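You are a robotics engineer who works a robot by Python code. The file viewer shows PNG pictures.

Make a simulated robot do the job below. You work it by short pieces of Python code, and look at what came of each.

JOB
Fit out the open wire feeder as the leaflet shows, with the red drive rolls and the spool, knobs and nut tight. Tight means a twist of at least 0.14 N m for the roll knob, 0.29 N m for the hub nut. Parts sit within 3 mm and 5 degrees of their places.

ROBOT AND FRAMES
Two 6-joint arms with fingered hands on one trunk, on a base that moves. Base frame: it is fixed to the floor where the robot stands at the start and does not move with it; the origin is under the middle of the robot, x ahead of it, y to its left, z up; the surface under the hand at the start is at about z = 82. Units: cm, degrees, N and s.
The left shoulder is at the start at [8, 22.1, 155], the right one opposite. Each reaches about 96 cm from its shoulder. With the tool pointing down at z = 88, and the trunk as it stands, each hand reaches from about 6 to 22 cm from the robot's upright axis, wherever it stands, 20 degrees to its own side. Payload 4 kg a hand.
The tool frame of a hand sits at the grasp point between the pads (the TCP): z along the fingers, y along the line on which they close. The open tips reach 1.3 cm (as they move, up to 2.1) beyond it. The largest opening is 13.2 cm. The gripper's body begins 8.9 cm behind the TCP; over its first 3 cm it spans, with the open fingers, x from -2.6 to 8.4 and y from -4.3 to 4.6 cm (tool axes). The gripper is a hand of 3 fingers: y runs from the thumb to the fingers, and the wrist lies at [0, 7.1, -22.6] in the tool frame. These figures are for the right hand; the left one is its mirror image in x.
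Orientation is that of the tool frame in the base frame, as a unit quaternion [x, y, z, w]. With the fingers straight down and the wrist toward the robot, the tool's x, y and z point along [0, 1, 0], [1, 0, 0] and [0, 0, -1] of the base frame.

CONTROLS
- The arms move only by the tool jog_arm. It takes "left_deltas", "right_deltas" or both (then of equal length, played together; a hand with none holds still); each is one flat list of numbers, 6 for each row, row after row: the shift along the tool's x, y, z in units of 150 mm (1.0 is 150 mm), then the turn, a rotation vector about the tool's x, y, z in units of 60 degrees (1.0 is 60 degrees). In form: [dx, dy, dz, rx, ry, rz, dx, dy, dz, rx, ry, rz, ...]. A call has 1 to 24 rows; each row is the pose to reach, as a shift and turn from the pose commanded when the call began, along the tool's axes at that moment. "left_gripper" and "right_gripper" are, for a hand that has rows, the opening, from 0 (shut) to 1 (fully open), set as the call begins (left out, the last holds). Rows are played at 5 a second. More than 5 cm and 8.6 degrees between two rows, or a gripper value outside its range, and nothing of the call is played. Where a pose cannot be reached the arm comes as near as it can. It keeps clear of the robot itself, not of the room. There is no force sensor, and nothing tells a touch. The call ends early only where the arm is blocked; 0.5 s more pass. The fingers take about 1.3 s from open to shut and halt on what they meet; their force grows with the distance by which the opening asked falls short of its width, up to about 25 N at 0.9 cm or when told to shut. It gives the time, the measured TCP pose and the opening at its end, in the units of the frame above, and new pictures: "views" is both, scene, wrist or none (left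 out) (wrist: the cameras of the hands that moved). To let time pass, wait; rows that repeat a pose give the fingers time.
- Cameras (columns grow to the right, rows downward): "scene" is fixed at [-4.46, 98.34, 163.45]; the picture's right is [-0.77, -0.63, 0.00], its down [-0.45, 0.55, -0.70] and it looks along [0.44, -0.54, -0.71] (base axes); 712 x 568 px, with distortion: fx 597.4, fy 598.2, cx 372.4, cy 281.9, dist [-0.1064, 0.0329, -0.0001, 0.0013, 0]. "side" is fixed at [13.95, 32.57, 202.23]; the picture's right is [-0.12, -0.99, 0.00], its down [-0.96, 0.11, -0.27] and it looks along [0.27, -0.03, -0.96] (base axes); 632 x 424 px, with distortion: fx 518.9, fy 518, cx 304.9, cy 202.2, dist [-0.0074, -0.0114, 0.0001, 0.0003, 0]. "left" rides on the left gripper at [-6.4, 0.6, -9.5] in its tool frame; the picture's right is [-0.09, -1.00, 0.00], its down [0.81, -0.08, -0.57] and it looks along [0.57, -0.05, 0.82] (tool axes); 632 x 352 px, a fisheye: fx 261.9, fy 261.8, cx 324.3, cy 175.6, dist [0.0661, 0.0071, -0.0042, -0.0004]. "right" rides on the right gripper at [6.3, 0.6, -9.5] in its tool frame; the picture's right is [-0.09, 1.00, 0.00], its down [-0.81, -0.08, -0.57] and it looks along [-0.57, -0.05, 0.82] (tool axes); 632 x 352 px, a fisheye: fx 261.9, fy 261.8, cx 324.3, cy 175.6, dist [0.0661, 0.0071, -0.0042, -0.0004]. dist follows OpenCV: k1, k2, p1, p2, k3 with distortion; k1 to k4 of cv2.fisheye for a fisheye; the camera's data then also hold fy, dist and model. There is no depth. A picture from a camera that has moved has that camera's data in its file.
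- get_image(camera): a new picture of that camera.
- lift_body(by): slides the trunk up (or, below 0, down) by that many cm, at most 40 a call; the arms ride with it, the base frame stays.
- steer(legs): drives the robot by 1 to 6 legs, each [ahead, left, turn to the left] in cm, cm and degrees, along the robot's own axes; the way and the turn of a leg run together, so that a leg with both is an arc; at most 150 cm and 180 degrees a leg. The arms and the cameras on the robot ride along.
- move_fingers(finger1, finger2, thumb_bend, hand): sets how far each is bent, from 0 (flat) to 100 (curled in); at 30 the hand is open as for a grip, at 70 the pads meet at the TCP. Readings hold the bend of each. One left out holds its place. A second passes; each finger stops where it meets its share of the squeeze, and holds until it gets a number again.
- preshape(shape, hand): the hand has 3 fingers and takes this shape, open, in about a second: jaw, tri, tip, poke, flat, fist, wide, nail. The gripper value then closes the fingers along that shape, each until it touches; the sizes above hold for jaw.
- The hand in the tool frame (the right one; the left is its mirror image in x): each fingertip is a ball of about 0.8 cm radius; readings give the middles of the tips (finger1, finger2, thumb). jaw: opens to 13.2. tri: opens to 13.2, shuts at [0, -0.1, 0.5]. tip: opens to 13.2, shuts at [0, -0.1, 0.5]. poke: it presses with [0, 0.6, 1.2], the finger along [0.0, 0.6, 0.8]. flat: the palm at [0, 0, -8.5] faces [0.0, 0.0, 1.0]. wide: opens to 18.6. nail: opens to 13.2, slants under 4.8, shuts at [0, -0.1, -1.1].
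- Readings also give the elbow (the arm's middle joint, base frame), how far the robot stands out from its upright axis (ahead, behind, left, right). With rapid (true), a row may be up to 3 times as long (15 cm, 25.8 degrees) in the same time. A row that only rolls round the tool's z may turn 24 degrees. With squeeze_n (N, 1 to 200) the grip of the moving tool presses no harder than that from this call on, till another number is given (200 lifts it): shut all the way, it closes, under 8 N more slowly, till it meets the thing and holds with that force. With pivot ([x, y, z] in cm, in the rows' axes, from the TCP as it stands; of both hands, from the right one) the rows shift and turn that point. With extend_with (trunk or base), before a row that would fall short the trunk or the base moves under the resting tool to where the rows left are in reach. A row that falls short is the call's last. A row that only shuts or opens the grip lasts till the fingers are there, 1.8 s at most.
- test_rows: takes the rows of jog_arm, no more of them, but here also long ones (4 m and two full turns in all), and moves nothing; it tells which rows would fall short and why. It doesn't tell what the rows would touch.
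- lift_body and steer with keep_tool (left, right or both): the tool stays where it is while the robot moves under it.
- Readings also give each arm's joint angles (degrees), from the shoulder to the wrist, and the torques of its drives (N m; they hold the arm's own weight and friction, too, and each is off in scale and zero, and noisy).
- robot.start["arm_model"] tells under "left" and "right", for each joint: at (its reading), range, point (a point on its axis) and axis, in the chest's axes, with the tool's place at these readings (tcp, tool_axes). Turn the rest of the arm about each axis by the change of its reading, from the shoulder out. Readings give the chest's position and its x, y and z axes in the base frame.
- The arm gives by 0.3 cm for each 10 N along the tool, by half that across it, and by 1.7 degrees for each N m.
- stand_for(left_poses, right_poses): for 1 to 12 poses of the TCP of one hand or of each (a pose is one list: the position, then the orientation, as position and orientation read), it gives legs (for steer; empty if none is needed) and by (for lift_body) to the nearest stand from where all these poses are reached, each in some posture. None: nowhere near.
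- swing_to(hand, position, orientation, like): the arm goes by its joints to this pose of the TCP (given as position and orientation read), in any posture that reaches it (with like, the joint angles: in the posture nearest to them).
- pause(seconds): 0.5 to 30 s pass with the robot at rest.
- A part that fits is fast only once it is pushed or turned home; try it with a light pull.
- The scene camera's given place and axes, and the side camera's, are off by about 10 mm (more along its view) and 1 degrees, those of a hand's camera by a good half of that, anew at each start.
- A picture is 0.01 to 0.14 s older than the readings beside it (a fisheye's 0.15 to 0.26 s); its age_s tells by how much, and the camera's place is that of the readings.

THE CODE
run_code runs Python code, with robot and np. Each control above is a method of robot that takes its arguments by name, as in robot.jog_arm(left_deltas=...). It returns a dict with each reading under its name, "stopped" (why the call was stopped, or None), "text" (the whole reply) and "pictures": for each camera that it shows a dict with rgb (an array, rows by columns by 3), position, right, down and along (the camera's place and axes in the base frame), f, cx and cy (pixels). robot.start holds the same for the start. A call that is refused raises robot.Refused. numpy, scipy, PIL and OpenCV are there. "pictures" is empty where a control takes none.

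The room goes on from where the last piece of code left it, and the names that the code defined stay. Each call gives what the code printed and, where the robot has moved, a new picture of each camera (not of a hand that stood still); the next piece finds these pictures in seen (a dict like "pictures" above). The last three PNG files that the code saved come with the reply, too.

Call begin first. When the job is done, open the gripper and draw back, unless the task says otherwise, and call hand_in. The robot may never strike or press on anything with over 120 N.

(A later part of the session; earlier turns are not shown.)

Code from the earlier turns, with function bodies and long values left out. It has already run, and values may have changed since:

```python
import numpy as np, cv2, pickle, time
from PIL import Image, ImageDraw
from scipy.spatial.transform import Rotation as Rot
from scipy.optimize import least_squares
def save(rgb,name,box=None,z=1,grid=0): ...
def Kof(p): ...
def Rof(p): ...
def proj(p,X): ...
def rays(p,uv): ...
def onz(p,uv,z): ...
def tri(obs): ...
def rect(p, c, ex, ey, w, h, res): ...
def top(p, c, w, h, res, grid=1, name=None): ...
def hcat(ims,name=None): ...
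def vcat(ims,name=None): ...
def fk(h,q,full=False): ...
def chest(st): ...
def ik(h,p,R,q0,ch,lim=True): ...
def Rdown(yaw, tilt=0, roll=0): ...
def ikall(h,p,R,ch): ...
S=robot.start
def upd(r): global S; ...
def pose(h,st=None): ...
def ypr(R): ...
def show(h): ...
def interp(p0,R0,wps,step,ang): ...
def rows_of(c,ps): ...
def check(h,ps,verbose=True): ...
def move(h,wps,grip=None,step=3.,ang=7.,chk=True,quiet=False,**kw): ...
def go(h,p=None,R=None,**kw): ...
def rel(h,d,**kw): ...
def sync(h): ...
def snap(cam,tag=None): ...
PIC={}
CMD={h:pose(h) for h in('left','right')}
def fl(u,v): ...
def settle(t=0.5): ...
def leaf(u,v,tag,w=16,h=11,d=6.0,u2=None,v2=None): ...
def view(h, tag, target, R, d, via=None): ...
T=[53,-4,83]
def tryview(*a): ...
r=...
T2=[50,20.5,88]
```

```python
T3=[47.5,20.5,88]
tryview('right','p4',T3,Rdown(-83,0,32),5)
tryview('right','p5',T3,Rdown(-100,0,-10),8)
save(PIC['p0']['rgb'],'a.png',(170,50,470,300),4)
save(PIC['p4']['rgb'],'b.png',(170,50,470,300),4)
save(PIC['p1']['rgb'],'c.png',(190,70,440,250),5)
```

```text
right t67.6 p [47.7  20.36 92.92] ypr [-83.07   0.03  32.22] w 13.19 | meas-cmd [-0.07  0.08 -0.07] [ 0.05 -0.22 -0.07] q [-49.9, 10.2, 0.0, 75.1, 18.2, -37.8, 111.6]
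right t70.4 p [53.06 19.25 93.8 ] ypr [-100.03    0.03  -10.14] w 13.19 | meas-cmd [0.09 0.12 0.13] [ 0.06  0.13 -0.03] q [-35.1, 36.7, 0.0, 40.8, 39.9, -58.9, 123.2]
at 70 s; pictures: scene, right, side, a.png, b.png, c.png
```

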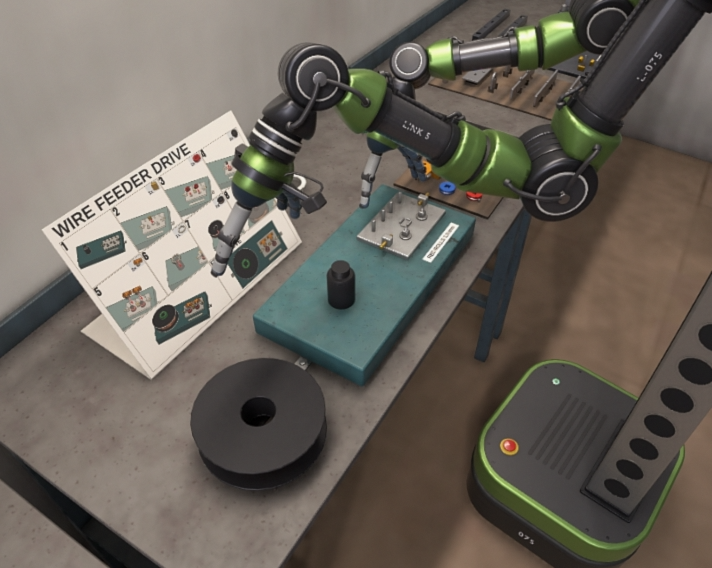

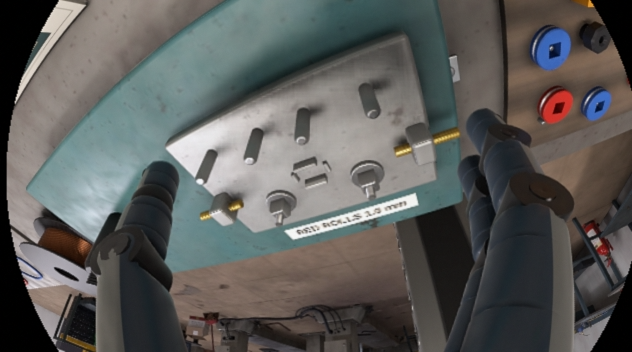

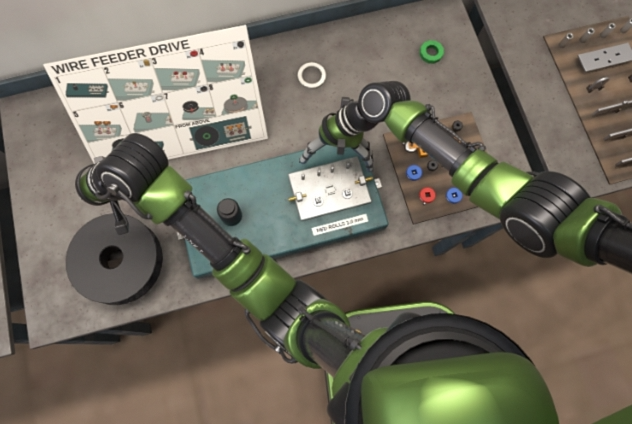

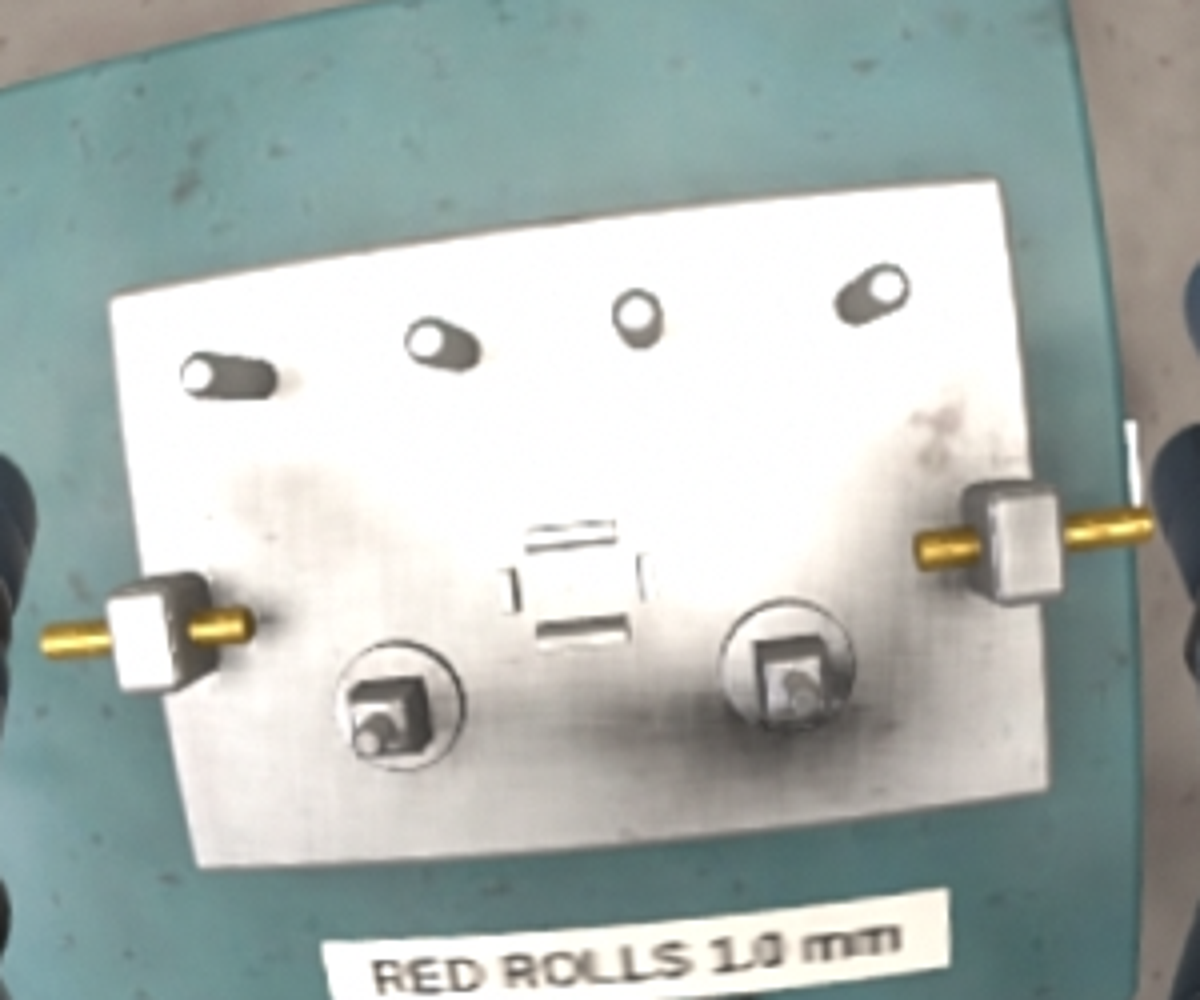

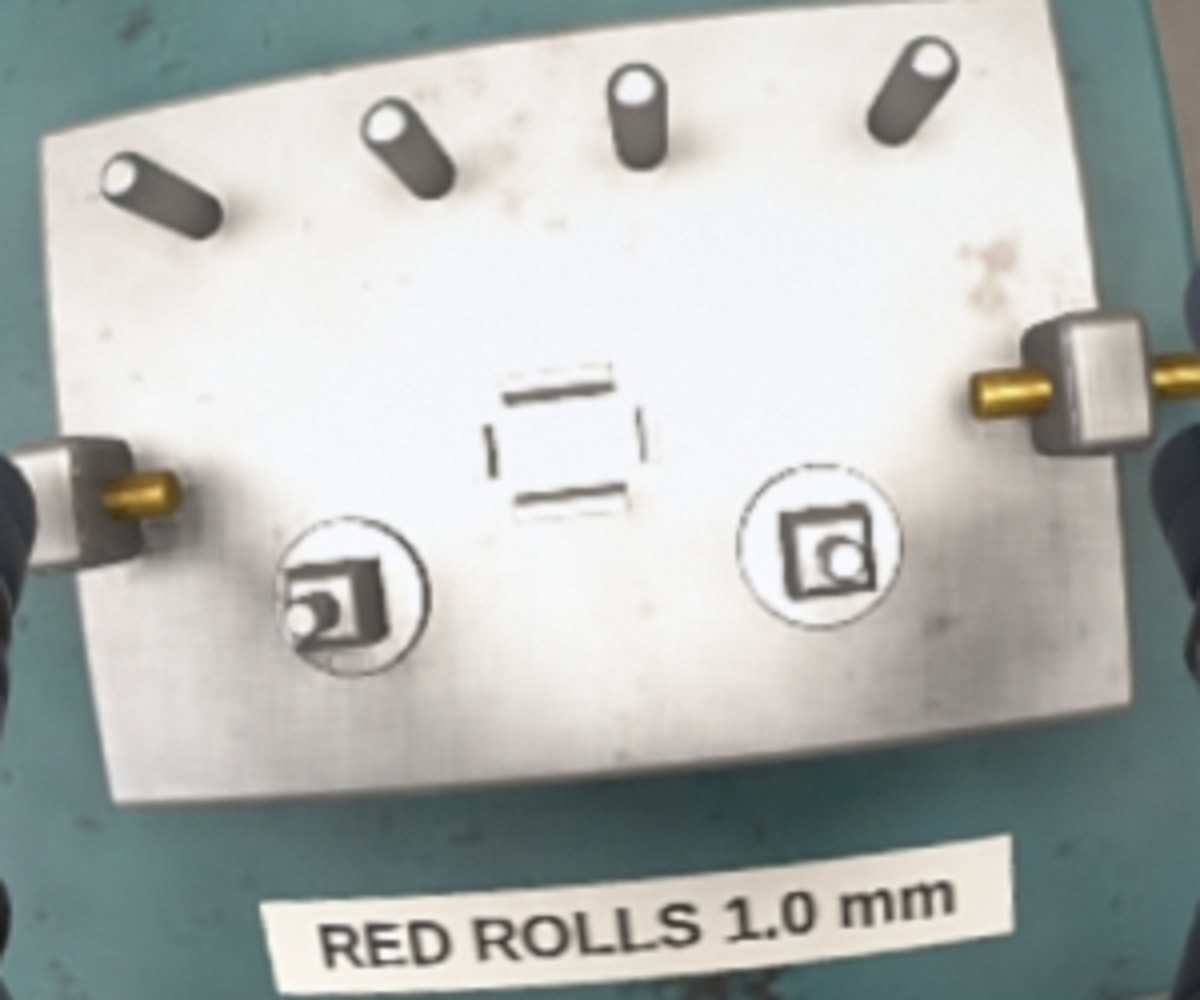

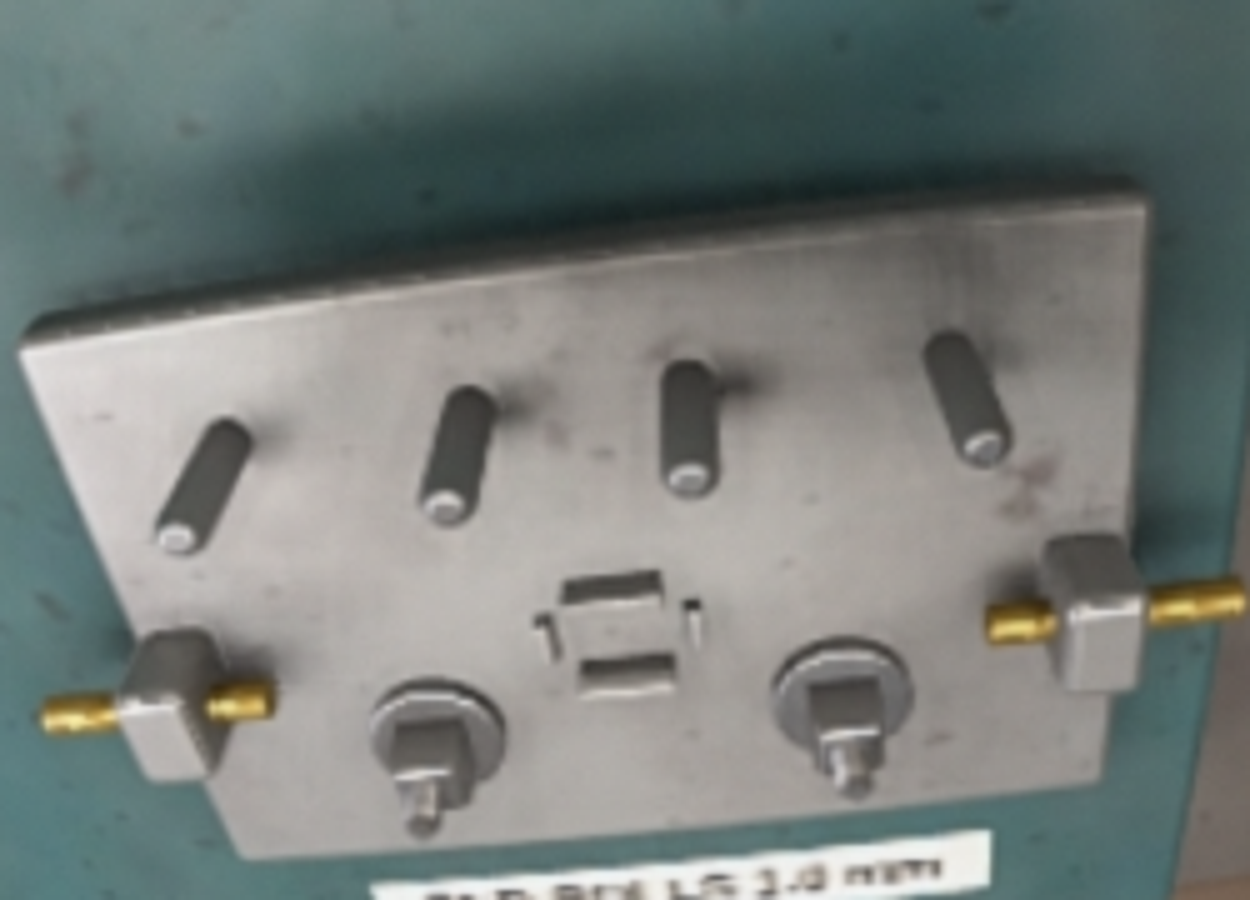

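```python
lib = r'''
from scipy.sparse import lil_matrix
HE={'left':np.zeros(6),'right':np.zeros(6)}   # camera-frame correction: t(cm), rotvec(deg)
def shifted(p,d):
    R=Rof(p); q=dict(p); q['position']=np.array(p['position'])+R@d[:3]; R2=R@Rot.from_rotvec(np.radians(d[3:])).as_matrix()
    q['right'],q['down'],q['along']=R2.T; return q
def wshift(p,d,c):
    # world-frame correction about point c
    Q=Rot.from_rotvec(np.radians(d[3:])).as_matrix(); q=dict(p); q['position']=c+Q@(np.array(p['position'])-c)+d[:3]
    q['right'],q['down'],q['along']=(Q@Rof(p)).T; return q
def cal(p):
    if isinstance(p,str): p=PIC[p]
    if 'fit' in p: return p['fit']
    return shifted(p,HE[p['cam']]) if p.get('cam') in HE else p
def gray(p):
    return np.asarray(p['rgb']).astype(np.float32)
def patch(p,X,w,res):
    q=dict(p); q['rgb']=np.asarray(p['rgb']).astype(np.float32)
    return rect(q,X,[0,-1,0],[-1,0,0],w,w,res)
def hp(a,s=8): return a-cv2.GaussianBlur(a,(0,0),s)
def match(pa,pb,X,w=1.6,sr=0.5,res=20):
    A=patch(pa,X,w,res); B=patch(pb,X,w+2*sr,res)
    m=cv2.matchTemplate(B,A,cv2.TM_CCOEFF_NORMED); _,v,_,(i,j)=cv2.minMaxLoc(m)
    if i in(0,m.shape[1]-1) or j in(0,m.shape[0]-1): return None,0
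    g=np.array([m[j,i+1]-m[j,i-1],m[j+1,i]-m[j-1,i]])/2
    hxy=(m[j+1,i+1]+m[j-1,i-1]-m[j+1,i-1]-m[j-1,i+1])/4
    Hh=np.array([[m[j,i+1]+m[j,i-1]-2*v,hxy],[hxy,m[j+1,i]+m[j-1,i]-2*v]])
    if np.linalg.eigvalsh(Hh).max()>-1e-3: return None,0
    d=-np.linalg.solve(Hh,g)
    if np.abs(d).max()>1: return None,0
    du=(i+d[0]-(m.shape[1]-1)/2)/res; dv=(j+d[1]-(m.shape[0]-1)/2)/res
    return proj(pb,np.array(X)+[-dv,-du,0])[0],v
def fingermask(h):
    m=np.zeros((352,632),np.uint8)
    if h=='right':
        cv2.fillPoly(m,[np.array([(140,150),(185,150),(185,230),(175,300),(195,352),(85,352),(82,245)]),np.array([(458,100),(510,100),(585,190),(585,352),(440,352),(462,260),(450,160)])],1)
    else:
        cv2.fillPoly(m,[np.array([(150,112),(192,112),(200,170),(192,270),(228,352),(100,352),(92,190)]),np.array([(438,158),(488,158),(523,240),(515,352),(400,352),(438,250)])],1)
    yy,xx=np.mgrid[:352,:632]; m[np.hypot(xx-324,yy-176)>300]=1; m[:3]=1; m[-3:]=1
    return cv2.dilate(m,np.ones((13,13),np.uint8))
FM={h:fingermask(h) for h in('left','right')}
def visible(p,X):
    u,v=proj(p,X)[0]
    d=(X-p['position']); d=d/np.linalg.norm(d)
    return 8<u<624 and 8<v<344 and not FM[p['cam']][int(v),int(u)] and d[2]<-0.5
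def bundle(tags,X0,obs,sp=0.06,sr=0.12,fixHE=False):
    # obs: (view index, point index, uv)
    nv=len(tags); n=len(X0); hs=['left','right']
    oi=np.array([o[0] for o in obs]); oj=np.array([o[1] for o in obs]); uv=np.array([o[2] for o in obs])
    def cams(x):
        return [wshift(shifted(PIC[t],x[6*hs.index(PIC[t]['cam']):][:6]),x[12+6*i:18+6*i],PIC[t]['tcp'][0]) for i,t in enumerate(tags)]
    def f(x):
        X=x[12+6*nv:].reshape(-1,3); r=np.zeros((len(obs),2))
        for i,c in enumerate(cams(x)):
            k=oi==i
            if k.any(): r[k]=proj(c,X[oj[k]])-uv[k]
        r=r/0.25; a=np.linalg.norm(r,axis=1)+1e-9; r=r*(np.sqrt(np.log1p(a**2))/a)[:,None]*1.2
        return np.r_[r.ravel(),(x[12:12+6*nv].reshape(-1,6)/([sp]*3+[sr]*3)).ravel(),(x[:12]-(x0[:12] if fixHE else 0))/(1e-4 if fixHE else 0.7)]
    x0=np.r_[HE['left'],HE['right'],np.zeros(6*nv),np.ravel(X0)]
    J=lil_matrix((2*len(obs)+6*nv+12,len(x0)),dtype=int)
    for k,(i,j,_) in enumerate(obs):
        b=6*hs.index(PIC[tags[i]]['cam']); J[2*k:2*k+2,b:b+6]=1; J[2*k:2*k+2,12+6*i:18+6*i]=1; J[2*k:2*k+2,12+6*nv+3*j:15+6*nv+3*j]=1
    for k in range(6*nv): J[2*len(obs)+k,12+k]=1
    for k in range(12): J[2*len(obs)+6*nv+k,k]=1
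    from scipy.optimize._numdiff import approx_derivative,group_columns
    import scipy.sparse as sps, scipy.sparse.linalg as spl
    J=J.tocsr(); g=group_columns(J); x=x0.copy(); lam=1e-3; r=f(x)
    for it in range(40):
        A=approx_derivative(f,x,sparsity=(J,g),abs_step=1e-5,method='2-point'); Hs=(A.T@A).tocsc()
        while True:
            dx=-spl.spsolve(Hs+lam*sps.diags(Hs.diagonal()+1e-6),A.T@r); r2=f(x+dx)
            if r2@r2<r@r or lam>1e4: break
            lam*=10
        done=r@r-r2@r2<1e-2; x=x+dx; r=r2; lam=max(lam/10,1e-9)
        if done: break
    C=np.linalg.inv(Hs.toarray()+1e-9*np.eye(len(x))); sd=np.sqrt(np.diag(C))
    cs=cams(x); X=x[12+6*nv:].reshape(-1,3)
    e=np.array([np.linalg.norm(proj(cs[i],X[j])[0]-u) for i,j,u in obs])
    return x,cs,X,e,sd
'''
open('lib4.py','w').write(lib); exec(lib)
# nominal mount
MOUNT={}
for h in('left','right'):
    ps=[p for p in PIC.values() if p['cam']==h]
    ts=np.array([p['tcp'][1].T@(p['position']-p['tcp'][0]) for p in ps]); Rs=Rot.from_matrix([p['tcp'][1].T@Rof(p) for p in ps])
    MOUNT[h]=(ts.mean(0),Rs.mean().as_matrix()); print(h,ts.mean(0),ts.std(0),np.degrees((Rs*Rs.mean().inv()).as_rotvec()).std(0)); print(np.round(MOUNT[h][1].T,4).tolist())
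def b3(u,v): return (150+(u+.5)/3-.5,(v+.5)/3-.5)
def b4(u,v): return (170+(u+.5)/4-.5,50+(v+.5)/4-.5)
seeds=[('r1',b3(*u),z) for u,z in [((447,228),84.3),((465,381),84.3),((344,319),84.3),((797,292),84.3),((692,399),84.3),((825,425),84.3),((476,802),83.4),((715,808),83.4),((365,587),83.4),((161,208),82.3),((934,35),82.3),((364,972),82.3),((632,175),85),((541,535),84.3),((653,519),83)]]
seeds+=[('p0',b4(*u),z) for u,z in [((110,298),87.2),((997,181),87.2),((1048,790),87.2),((198,866),87.2),((945,892),86.3),((325,942),86.3),((460,970),86.3),((610,958),86.3),((740,950),86.3),((860,940),86.3),((186,180),86.3),((865,68),86.3),((935,430),87.2)]]
tags=['r%d'%i for i in range(6)]+['p%d'%i for i in range(6)]
def gather(tags,cs,feats,w,sr,thr):
    obs=[];X0=[];keep=[]
    for ri,uv,z in feats:
        X=onz(cs[ri],uv,z)[0]; o=[(ri,np.array(uv,float))]
        for i,c in enumerate(cs):
            if i!=ri and visible(c,X) and np.linalg.norm(X-c['position'])<36:
                u,v=match(cs[ri],c,X,w,sr)
                if u is not None and v>thr: o.append((i,u))
        if len(o)>=3:
            Xt,e=tri([(cs[i],u) for i,u in o])
            obs+=[(i,len(X0),u) for i,u in o]; X0.append(X); keep.append((ri,uv,z))
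    return obs,np.array(X0),keep
feats=[(tags.index(t),uv,z) for t,uv,z in seeds]
cs=[cal(t) for t in tags]
for it,(w,sr,thr) in enumerate([(2,1.0,.7),(1.6,.4,.75),(1.4,.3,.8)]):
    obs,X0,feats=gather(tags,cs,feats,w,sr,thr)
    x,cs,X,e,sdv=bundle(tags,X0,obs)
    HE['right']=x[6:12]; feats=[(a,b,X[j][2]) for j,(a,b,c) in enumerate(feats)]
    print(len(obs),len(X0),np.median(e),np.percentile(e,90),x[6:12],sdv[6:12])
print(X); print(x[12:12+6*len(tags)].reshape(-1,6))
```

```text
left [-6.34  0.53 -9.5 ] [0.06 0.14 0.06] [0.1  0.09 0.09]
[[-0.0934, -0.9956, -0.0004], [0.8153, -0.0762, -0.5741], [0.5715, -0.054, 0.8188]]
right [ 6.35  0.63 -9.42] [0.07 0.09 0.09] [0.1  0.07 0.07]
[[-0.0923, 0.9957, -0.0003], [-0.8148, -0.0756, -0.5748], [-0.5724, -0.0528, 0.8183]]
150 28 0.08277141322273757 0.19104607854604688 [0.36 0.11 0.7  0.53 0.26 0.32] [0.06 0.07 0.18 0.15 0.12 0.24]
171 28 0.08125697204166027 0.21348367973353338 [0.35 0.09 0.88 0.51 0.3  0.39] [0.05 0.06 0.08 0.11 0.07 0.09]
163 27 0.07820225216663695 0.2121895340960174 [0.35 0.1  0.89 0.52 0.28 0.41] [0.05 0.06 0.08 0.11 0.07 0.09]
[[ 60.29  -3.26  84.69]
 [ 56.49  -3.39  84.7 ]
 [ 58.31  -0.59  84.76]
 [ 58.05 -11.61  84.72]
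 [ 55.61  -8.76  84.71]
 [ 54.76 -12.02  84.73]
 [ 45.62  -2.56  83.92]
 [ 44.78  -8.95  83.68]
 [ 51.61  -0.21  83.7 ]
 [ 62.9    5.35  82.54]
 [ 39.19   1.81  82.58]
 [ 61.15  -7.78  85.24]
 [ 52.68  -4.88  84.88]
 [ 52.73  -7.73  83.46]
 [ 53.14  30.08  87.97]
 [ 55.61  13.61  87.95]
 [ 44.35  11.93  88.01]
 [ 42.02  28.38  88.09]
 [ 41.79  13.42  86.91]
 [ 39.96  26.17  86.89]
 [ 39.63  23.27  86.92]
 [ 40.16  20.16  86.94]
 [ 40.45  17.54  86.93]
 [ 40.71  15.08  86.92]
 [ 55.6   29.08  86.92]
 [ 57.9   15.87  86.9 ]
 [ 51.06  14.7   88.11]]
[[-0.04  0.01 -0.01  0.01  0.01 -0.08]
 [ 0.03  0.09 -0.02  0.03 -0.09  0.04]
 [ 0.05 -0.06 -0.04 -0.04 -0.01  0.03]
 [-0.03 -0.02  0.03  0.01  0.09  0.03]
 [ 0.   -0.02 -0.05 -0.04 -0.04  0.  ]
 [-0.01 -0.01  0.04 -0.03 -0.   -0.03]
 [-0.03  0.04  0.07  0.06  0.03  0.06]
 [-0.08 -0.05 -0.05 -0.07  0.07 -0.02]
 [ 0.07 -0.05  0.   -0.07 -0.05 -0.  ]
 [ 0.02 -0.01 -0.06  0.01 -0.07  0.06]
 [-0.04  0.05  0.09  0.02  0.02  0.03]
 [ 0.06  0.03  0.01 -0.   -0.02 -0.03]]
at 70 s; pictures: none, as the robot has not moved
```

```python
move('right',[([53,18,102],Rdown(-95,0,0)),([54,-14,106],Rdown(-90,0,10))])
move('left',[([45,30,108],Rdown(-83,0,0))])
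T2=[49,21,88]
tryview('left','q0',T2,Rdown(-83,0,0),8)
tryview('left','q1',T2,Rdown(-83,0,-25),8)
tryview('left','q2',T2,Rdown(-83,0,22),9)
tryview('left','q3',T2,Rdown(-130,0,5),9)
tryview('left','q4',T2,Rdown(-50,-10,10),11)
tryview('left','q5',T2,Rdown(-100,15,10),13)
tryview('left','q6',[47,35,88],Rdown(-100,0,-10),17)
def montage(ts,name='a.png',n=2):
    ims=[save(PIC[t]['rgb'],None) for t in ts if t in PIC]
    return vcat([hcat(ims[i:i+n]) for i in range(0,len(ims),n)],name)
montage(['q%d'%i for i in range(7)])
```

```text
right t73.7 p [ 54.01 -14.02 105.95] ypr [-89.76   0.09   9.98] w 13.19 | meas-cmd [ 0.01 -0.02 -0.05] [0.09 0.02 0.24] q [-1.3, 7.8, 0.0, 105.1, 40.5, -99.1, 99.1]
left t76.9 p [ 44.9   30.18 107.93] ypr [-82.78   0.22   0.13] w 13.22 | meas-cmd [-0.1   0.18 -0.07] [ 0.24 -0.1   0.22] q [1.3, 2.7, 0.0, 115.5, -44.9, -114.6, -105.0]
left t79.3 p [44.52 19.89 94.48] ypr [-82.78   0.22   0.13] w 13.22 | meas-cmd [-0.   -0.16 -0.08] [ 0.24 -0.1   0.22] q [-14.0, 0.3, 0.0, 95.2, -39.2, -107.6, -77.0]
IK trouble row 3 of 4 [47.7  20.44 95.87] [-83.   0. -25.] [  -8.21   20.51    0.     66.54  -36.53 -115.    -92.71] err 0.91
left t81.3 p [41.62 19.6  92.94] ypr [-83.27  -0.25  21.93] w 13.22 | meas-cmd [ 0.03 -0.04  0.02] [-0.26  0.04 -0.27] q [-22.1, -15.4, 0.0, 105.0, -44.4, -92.9, -54.1]
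left t84.0 p [44.39 24.39 95.  ] ypr [-130.02    0.18    5.18] w 13.22 | meas-cmd [0.09 0.04 0.1 ] [ 0.02 -0.25 -0.02] q [-3.7, -12.4, 0.0, 108.6, -30.9, -69.2, -120.5]
IK trouble row 11 of 12 [42.55 16.65 95.77] [-50. -10.  10.] [ -16.49   -5.98    0.    103.96  -25.46 -115.    -37.23] err 1.02
left t86.2 p [39.65 19.77 96.9 ] ypr [-100.13   15.28   10.27] w 13.22 | meas-cmd [0.18 0.15 0.17] [ 0.23 -0.3  -0.2 ] q [-28.9, -14.0, 0.0, 108.3, -56.2, -100.2, -76.3]
left t88.6 p [ 39.97  35.39 103.55] ypr [-100.02   -0.08  -10.13] w 13.22 | meas-cmd [ 0.13 -0.01  0.14] [-0.06  0.14 -0.02] q [9.3, -3.9, 0.0, 114.4, -41.4, -100.5, -124.6]
at 89 s; pictures: scene, right, left, side, a.png
```

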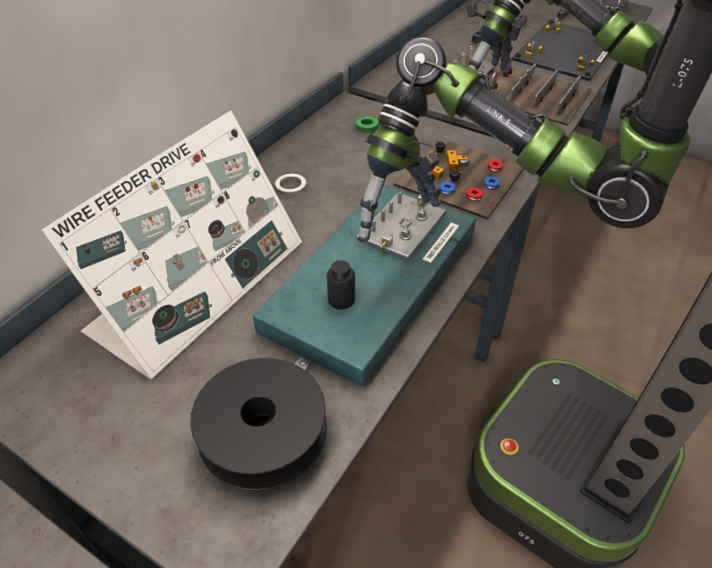

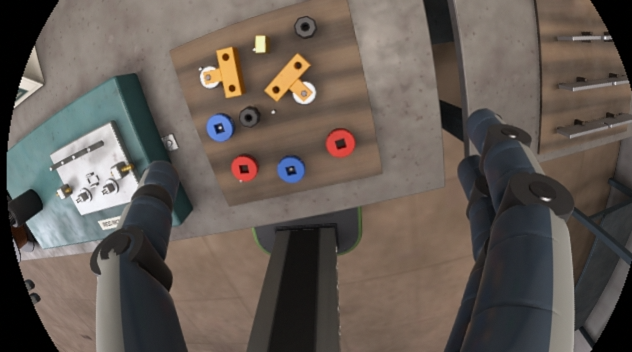

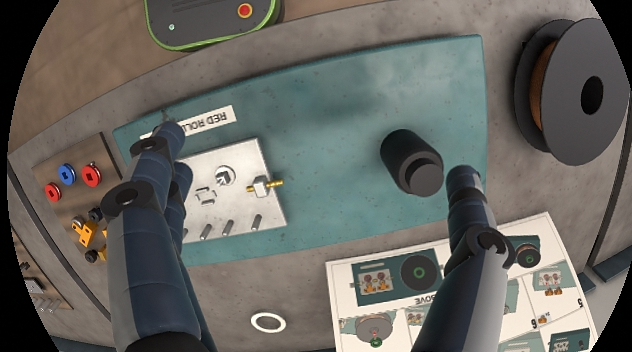

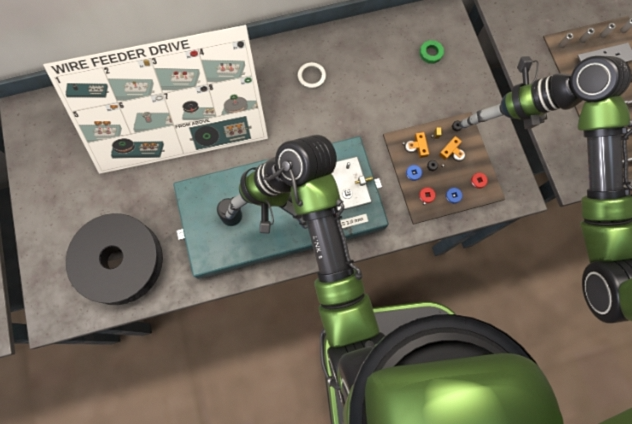

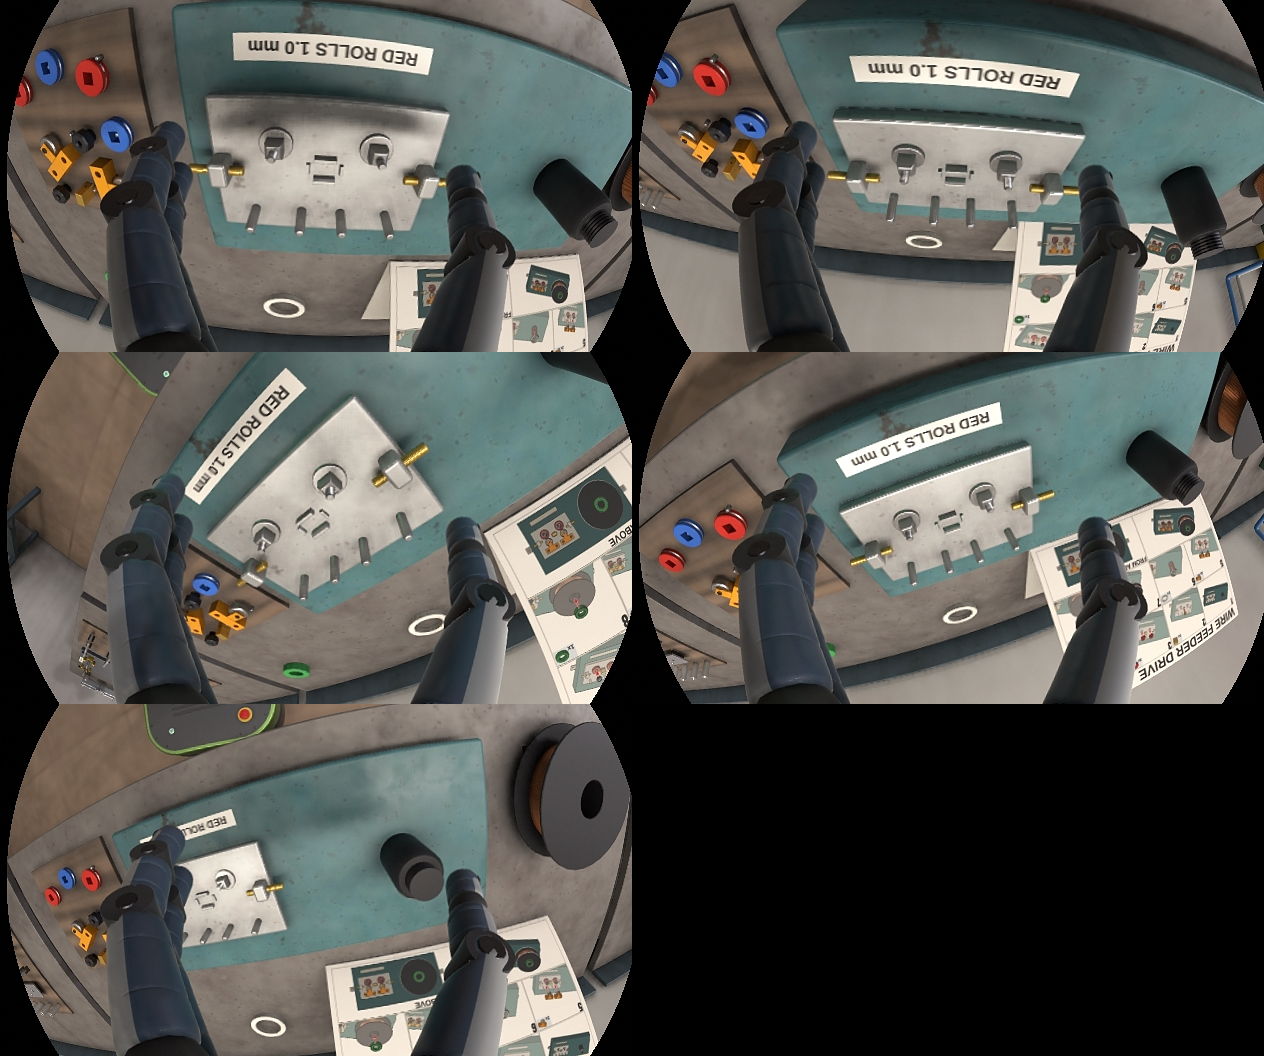

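```python
move('left',[([42,45,110],Rdown(-95,0,5)),([44,60,112],Rdown(-83,0,15))])
cR=dict(zip(tags,cs))
tags=tags+[t for t in ['q0','q2','q3','q5','q6']]
cs=[cR[t] if t in cR else cal(t) for t in tags]
f0=[f for f in feats if f[2]<87.5]
for it,(w,sr,thr) in enumerate([(2,1.2,.7),(1.6,.4,.75)]):
    obs,X0,f0=gather(tags,cs,f0,w,sr,thr)
    x,cs,X,e,sdv=bundle(tags,X0,obs)
    HE['left']=x[:6];HE['right']=x[6:12]; f0=[(a,b,X[j][2]) for j,(a,b,c) in enumerate(f0)]
    print(len(obs),len(X0),np.median(e),np.percentile(e,90),x[:12],sdv[:12])
# automatic features on the feeder top
yawF=np.degrees(np.arctan2(55.61-53.14,30.08-13.61)); print(yawF)
def autof(tag,z,ok,n=25):
    i=tags.index(tag); c=cs[i]; g=cv2.cvtColor(np.asarray(c['rgb']),cv2.COLOR_RGB2GRAY)
    yy,xx=np.mgrid[:352,:632]; W=onz(c,np.c_[xx.ravel(),yy.ravel()],z)
    m=(ok(W)&(np.linalg.norm(W-c['position'],axis=1)<26)).reshape(352,632)&(FM[c['cam']]==0)
    pts=cv2.goodFeaturesToTrack(cv2.GaussianBlur(g,(0,0),1),n,0.002,14,mask=m.astype(np.uint8),blockSize=7)
    return [] if pts is None else [(i,tuple(p[0]),z) for p in pts]
Rf=Rot.from_euler('z',yawF,degrees=True).as_matrix(); cF=np.array([48.8,21.0,88.0])
def okF(W):
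    L=(W-cF)@Rf; return (np.abs(L[:,0]-0)<9.5)&(L[:,1]>-9.5)&(L[:,1]<20)&~((np.abs(L[:,0])<7.3)&(np.abs(L[:,1])<10.5))
f1=f0+autof('p0',86.91,okF)+autof('q0',86.91,okF)+autof('q3',86.91,okF,15)
for it,(w,sr,thr) in enumerate([(1.4,.25,.8)]):
    obs,X0,f1=gather(tags,cs,f1,w,sr,thr)
    x,cs,X,e,sdv=bundle(tags,X0,obs)
    HE['left']=x[:6];HE['right']=x[6:12]; f1=[(a,b,X[j][2]) for j,(a,b,c) in enumerate(f1)]
    print(len(obs),len(X0),np.median(e),np.percentile(e,90),x[:12],sdv[:12])
print(X[:,2]); print(x[12:12+6*len(tags)].reshape(-1,6))
for t,c in zip(tags,cs): PIC[t]['fit']={k:v for k,v in c.items() if k!='fit'}
FE=[(tags[a],X[j]) for j,(a,b,c) in enumerate(f1)]
def tcp_of(c):
    # TCP pose from a calibrated camera pose
    h=c['cam']; d=HE[h]; R=Rof(c)@Rot.from_rotvec(np.radians(d[3:])).as_matrix().T; p=c['position']-R@d[:3]
    Rt=R@MOUNT[h][1].T; return p-Rt@MOUNT[h][0],Rt
MOUNT['right']=(np.array([6.35,0.6,-9.48]),MOUNT['right'][1]); MOUNT['left']=(np.array([-6.35,0.6,-9.48]),MOUNT['left'][1])
for t,c in zip(tags,cs):
    a=tcp_of(c); print(t,'fit-cmd',a[0]-c['cmd'][0],np.degrees(Rot.from_matrix(a[1]@c['cmd'][1].T).as_rotvec()),'fit-read',a[0]-c['tcp'][0],np.degrees(Rot.from_matrix(a[1]@c['tcp'][1].T).as_rotvec()))
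```

```text
left t91.9 p [ 43.95  60.06 111.9 ] ypr [-83.06   0.01  14.96] w 13.22 | meas-cmd [-0.05  0.06 -0.1 ] [ 0.01  0.04 -0.06] q [44.4, 12.6, 0.0, 108.6, -22.9, -85.0, -127.5]
173 22 0.07273141222981247 0.1722300584978953 [ 0.23 -0.22 -0.5   0.34  0.12 -0.11  0.3   0.12  0.92  0.55  0.31  0.39] [0.06 0.09 0.08 0.19 0.12 0.11 0.05 0.06 0.07 0.12 0.08 0.08]
169 22 0.06827156387098768 0.15509363585688635 [ 0.22 -0.24 -0.52  0.29  0.15 -0.13  0.3   0.12  0.92  0.55  0.32  0.38] [0.06 0.1  0.08 0.19 0.12 0.11 0.05 0.06 0.07 0.12 0.08 0.08]
8.529064479355325
548 75 0.06779957926813604 0.16330715569759033 [ 0.23 -0.26 -0.52  0.22  0.14 -0.13  0.31  0.12  0.91  0.56  0.3   0.41] [0.06 0.07 0.07 0.12 0.09 0.09 0.05 0.05 0.07 0.1  0.07 0.08]
[84.68 84.68 84.74 84.7  84.69 84.7  83.9  83.66 83.67 82.52 82.55 84.85 83.44 86.89 86.88 86.89 86.9  86.9  86.9  86.88 86.87 86.89 86.88 86.89 86.9  86.89
 86.89 86.89 86.9  86.89 86.88 86.84 86.88 86.84 86.88 86.86 86.86 86.83 86.85 86.88 86.9  86.9  86.89 86.89 86.89 86.89 86.89 86.89 86.9  86.9  86.89 86.9
 86.88 86.89 86.85 86.86 86.84 86.86 86.91 86.87 86.86 86.89 86.89 86.89 86.89 86.89 86.9  86.88 86.9  86.9  86.85 86.83 86.85 86.84 86.83]
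[[-0.03  0.01 -0.02  0.01  0.01 -0.08]
 [ 0.03  0.08 -0.02  0.04 -0.08  0.03]
 [ 0.07 -0.05 -0.04 -0.04 -0.02  0.03]
 [-0.04 -0.03  0.02 -0.    0.1   0.03]
 [-0.02 -0.02 -0.04 -0.03 -0.04 -0.  ]
 [-0.02 -0.02  0.05 -0.02  0.   -0.03]
 [-0.04  0.05  0.07  0.06  0.04  0.06]
 [-0.1  -0.03 -0.04 -0.04 -0.    0.01]
 [ 0.08 -0.03  0.01 -0.04 -0.08 -0.01]
 [ 0.   -0.01 -0.07  0.02 -0.04  0.07]
 [-0.04  0.06  0.08  0.01  0.02  0.03]
 [ 0.08  0.04 -0.01 -0.02  0.02 -0.05]
 [ 0.02 -0.11 -0.03 -0.03  0.01 -0.09]
 [-0.02  0.01 -0.05  0.02  0.   -0.1 ]
 [ 0.06  0.01  0.04 -0.07 -0.04  0.1 ]
 [-0.02  0.07  0.07  0.09 -0.02  0.13]
 [-0.01 -0.03 -0.04 -0.03  0.04 -0.01]]
r0 fit-cmd [ 0.13 -0.01  0.15] [-0.05  0.07  0.05] fit-read [ 0.05 -0.01 -0.01] [0.07 0.07 0.05]
r1 fit-cmd [-0.04  0.02 -0.05] [-0.04  0.1   0.03] fit-read [ 0.16 -0.   -0.05] [ 0.18 -0.1   0.09]
r2 fit-cmd [-0.02  0.05  0.05] [0.03 0.04 0.02] fit-read [-0.01 -0.13 -0.07] [0.02 0.08 0.  ]
r3 fit-cmd [ 0.06  0.01 -0.01] [ 0.14 -0.01  0.28] fit-read [-0.01  0.07 -0.05] [-0.04  0.11  0.05]
r4 fit-cmd [ 0.04 -0.01  0.01] [ 0.04  0.04 -0.06] fit-read [0.03 0.03 0.09] [-0.15  0.01 -0.02]
r5 fit-cmd [ 0.01 -0.04  0.07] [-0.12 -0.02 -0.09] fit-read [ 0.07 -0.03  0.02] [0.04 0.05 0.  ]
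p0 fit-cmd [-0.29  0.19 -0.11] [ 0.04  0.1  -0.2 ] fit-read [ 0.04 -0.12 -0.18] [-0.04  0.06  0.01]
p1 fit-cmd [ 0.    0.05 -0.21] [-0.09 -0.06 -0.09] fit-read [-0.04  0.   -0.12] [-0.09 -0.06  0.03]
p2 fit-cmd [-0.06  0.06 -0.08] [-0.02  0.42  0.  ] fit-read [-0.08 -0.01 -0.08] [0.01 0.08 0.07]
p3 fit-cmd [-0.11 -0.05  0.  ] [-0.08  0.11  0.19] fit-read [ 0.03 -0.07 -0.13] [-0.1  -0.13  0.01]
p4 fit-cmd [-0.06  0.05 -0.04] [ 0.15 -0.14 -0.18] fit-read [ 0.01 -0.03  0.03] [ 0.09  0.08 -0.11]
p5 fit-cmd [0.14 0.   0.03] [-0.06  0.08 -0.02] fit-read [ 0.05 -0.12 -0.1 ] [-0.11 -0.05  0.01]
q0 fit-cmd [ 0.13 -0.15 -0.11] [ 0.1  -0.06  0.11] fit-read [ 0.13  0.01 -0.03] [-0.13  0.04 -0.12]
q2 fit-cmd [-0.03 -0.07  0.01] [-0.25 -0.08 -0.38] fit-read [-0.06 -0.03 -0.01] [ 0.01 -0.12 -0.1 ]
q3 fit-cmd [0.08 0.02 0.14] [ 0.06 -0.24 -0.15] fit-read [-0.01 -0.02  0.04] [ 0.04  0.01 -0.13]
q5 fit-cmd [0.2  0.19 0.19] [ 0.17 -0.23 -0.13] fit-read [0.02 0.04 0.02] [-0.06  0.07  0.08]
q6 fit-cmd [-0.04  0.01  0.09] [-0.09  0.09 -0.02] fit-read [-0.17  0.02 -0.05] [-0.04 -0.05 -0.  ]
at 92 s; pictures: scene, left, side
```

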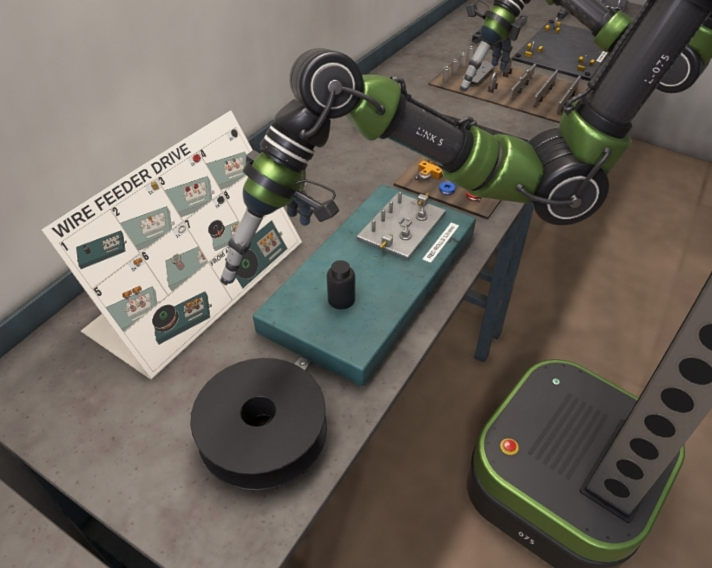

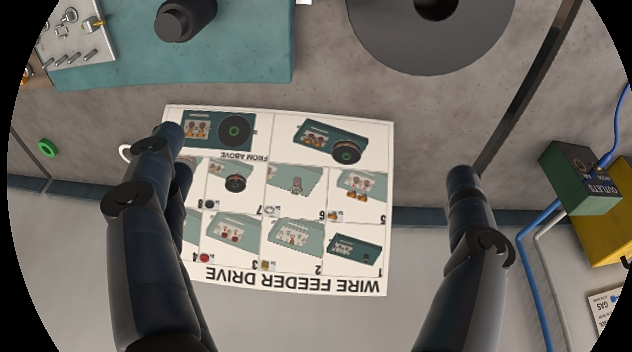

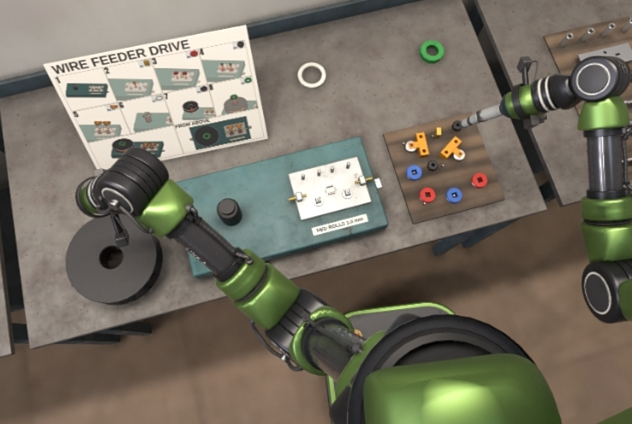

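```python
lib = r'''
def topF(p,c,w,h,res,grid=1,R=None,o=None,name=None):
    # rectified view in a local frame (R,o); c local centre; up=+x, left=+y
    R=Rf if R is None else R; o=cF if o is None else o
    c=np.array(c,float); im=Image.fromarray(rect(p,o+R@c,-R[:,1],-R[:,0],w,h,res)); d=ImageDraw.Draw(im)
    if grid:
        ys=np.arange(np.ceil((c[1]-w/2)/grid)*grid,c[1]+w/2,grid); xs=np.arange(np.ceil((c[0]-h/2)/grid)*grid,c[0]+h/2,grid)
        for y in ys:
            U=(c[1]+w/2-y)*res; d.text((U+2,2),'%g'%round(y,2),fill=(255,0,0))
            for x in xs:
                V=(c[0]+h/2-x)*res; d.ellipse([U-2,V-2,U+1,V+1],fill=(0,160,255))
        for x in xs: d.text((2,(c[0]+h/2-x)*res-5),'%g'%round(x,2),fill=(255,0,0))
    if name: im.save(name)
    return im
def F(*v): return cF+Rf@np.array(v if len(v)>1 else v[0],float)
def toF(X): return (np.asarray(X)-cF)@Rf
def localize(p,feats=None,mask=None,verbose=True,sr=0.35):
    feats=FE if feats is None else feats
    c0=shifted({k:v for k,v in p.items() if k!='fit'},HE[p['cam']]); c=c0; o=p['tcp'][0]
    for it in range(2):
        O=[]
        for t,X in feats:
            u,v=proj(c,X)[0]; d=X-c['position']
            if not(8<u<624 and 8<v<344 and np.hypot(u-324,v-176)<295) or np.linalg.norm(d)>36 or d[2]/np.linalg.norm(d)>-0.35: continue
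            if mask is not None and mask[int(v),int(u)]: continue
            uv,s=match(cal(t),c,X,1.4,sr if it==0 else 0.2)
            if uv is not None and s>0.8: O.append((X,uv))
        if len(O)<4:
            print('localize: too few',len(O)); return c0
        Xs=np.array([a for a,b in O]); U=np.array([b for a,b in O])
        def f(d):
            r=(proj(wshift(c0,d,o),Xs)-U)/0.15; a=np.linalg.norm(r,axis=1)+1e-9
            return np.r_[(r*(np.sqrt(np.log1p(a**2))/a)[:,None]).ravel(),d/[.08,.08,.08,.1,.1,.1]]
        d0=least_squares(lambda d:np.r_[((proj(wshift(c0,d,o),Xs)-U)/0.3).ravel(),d/[.08,.08,.08,.1,.1,.1]],np.zeros(6),loss='soft_l1').x
        r=least_squares(f,d0); c=wshift(c0,r.x,o)
    e=np.linalg.norm(proj(c,Xs)-U,axis=1)
    if verbose: print('loc n',len(O),'med %.2f'%np.median(e),'corr',r.x)
    p['fit']=c; return c
'''
open('lib5.py','w').write(lib); exec(lib)
topF(cal('p4'),[0,0,0],18,13,65,name='a.png')
topF(cal('q0'),[0,0,0],18,13,65,name='b.png')
save(PIC['q2']['rgb'][::-1,::-1],'c.png',(180,110,450,250),5)
```

```text
at 92 s; pictures: a.png, b.png, c.png
```

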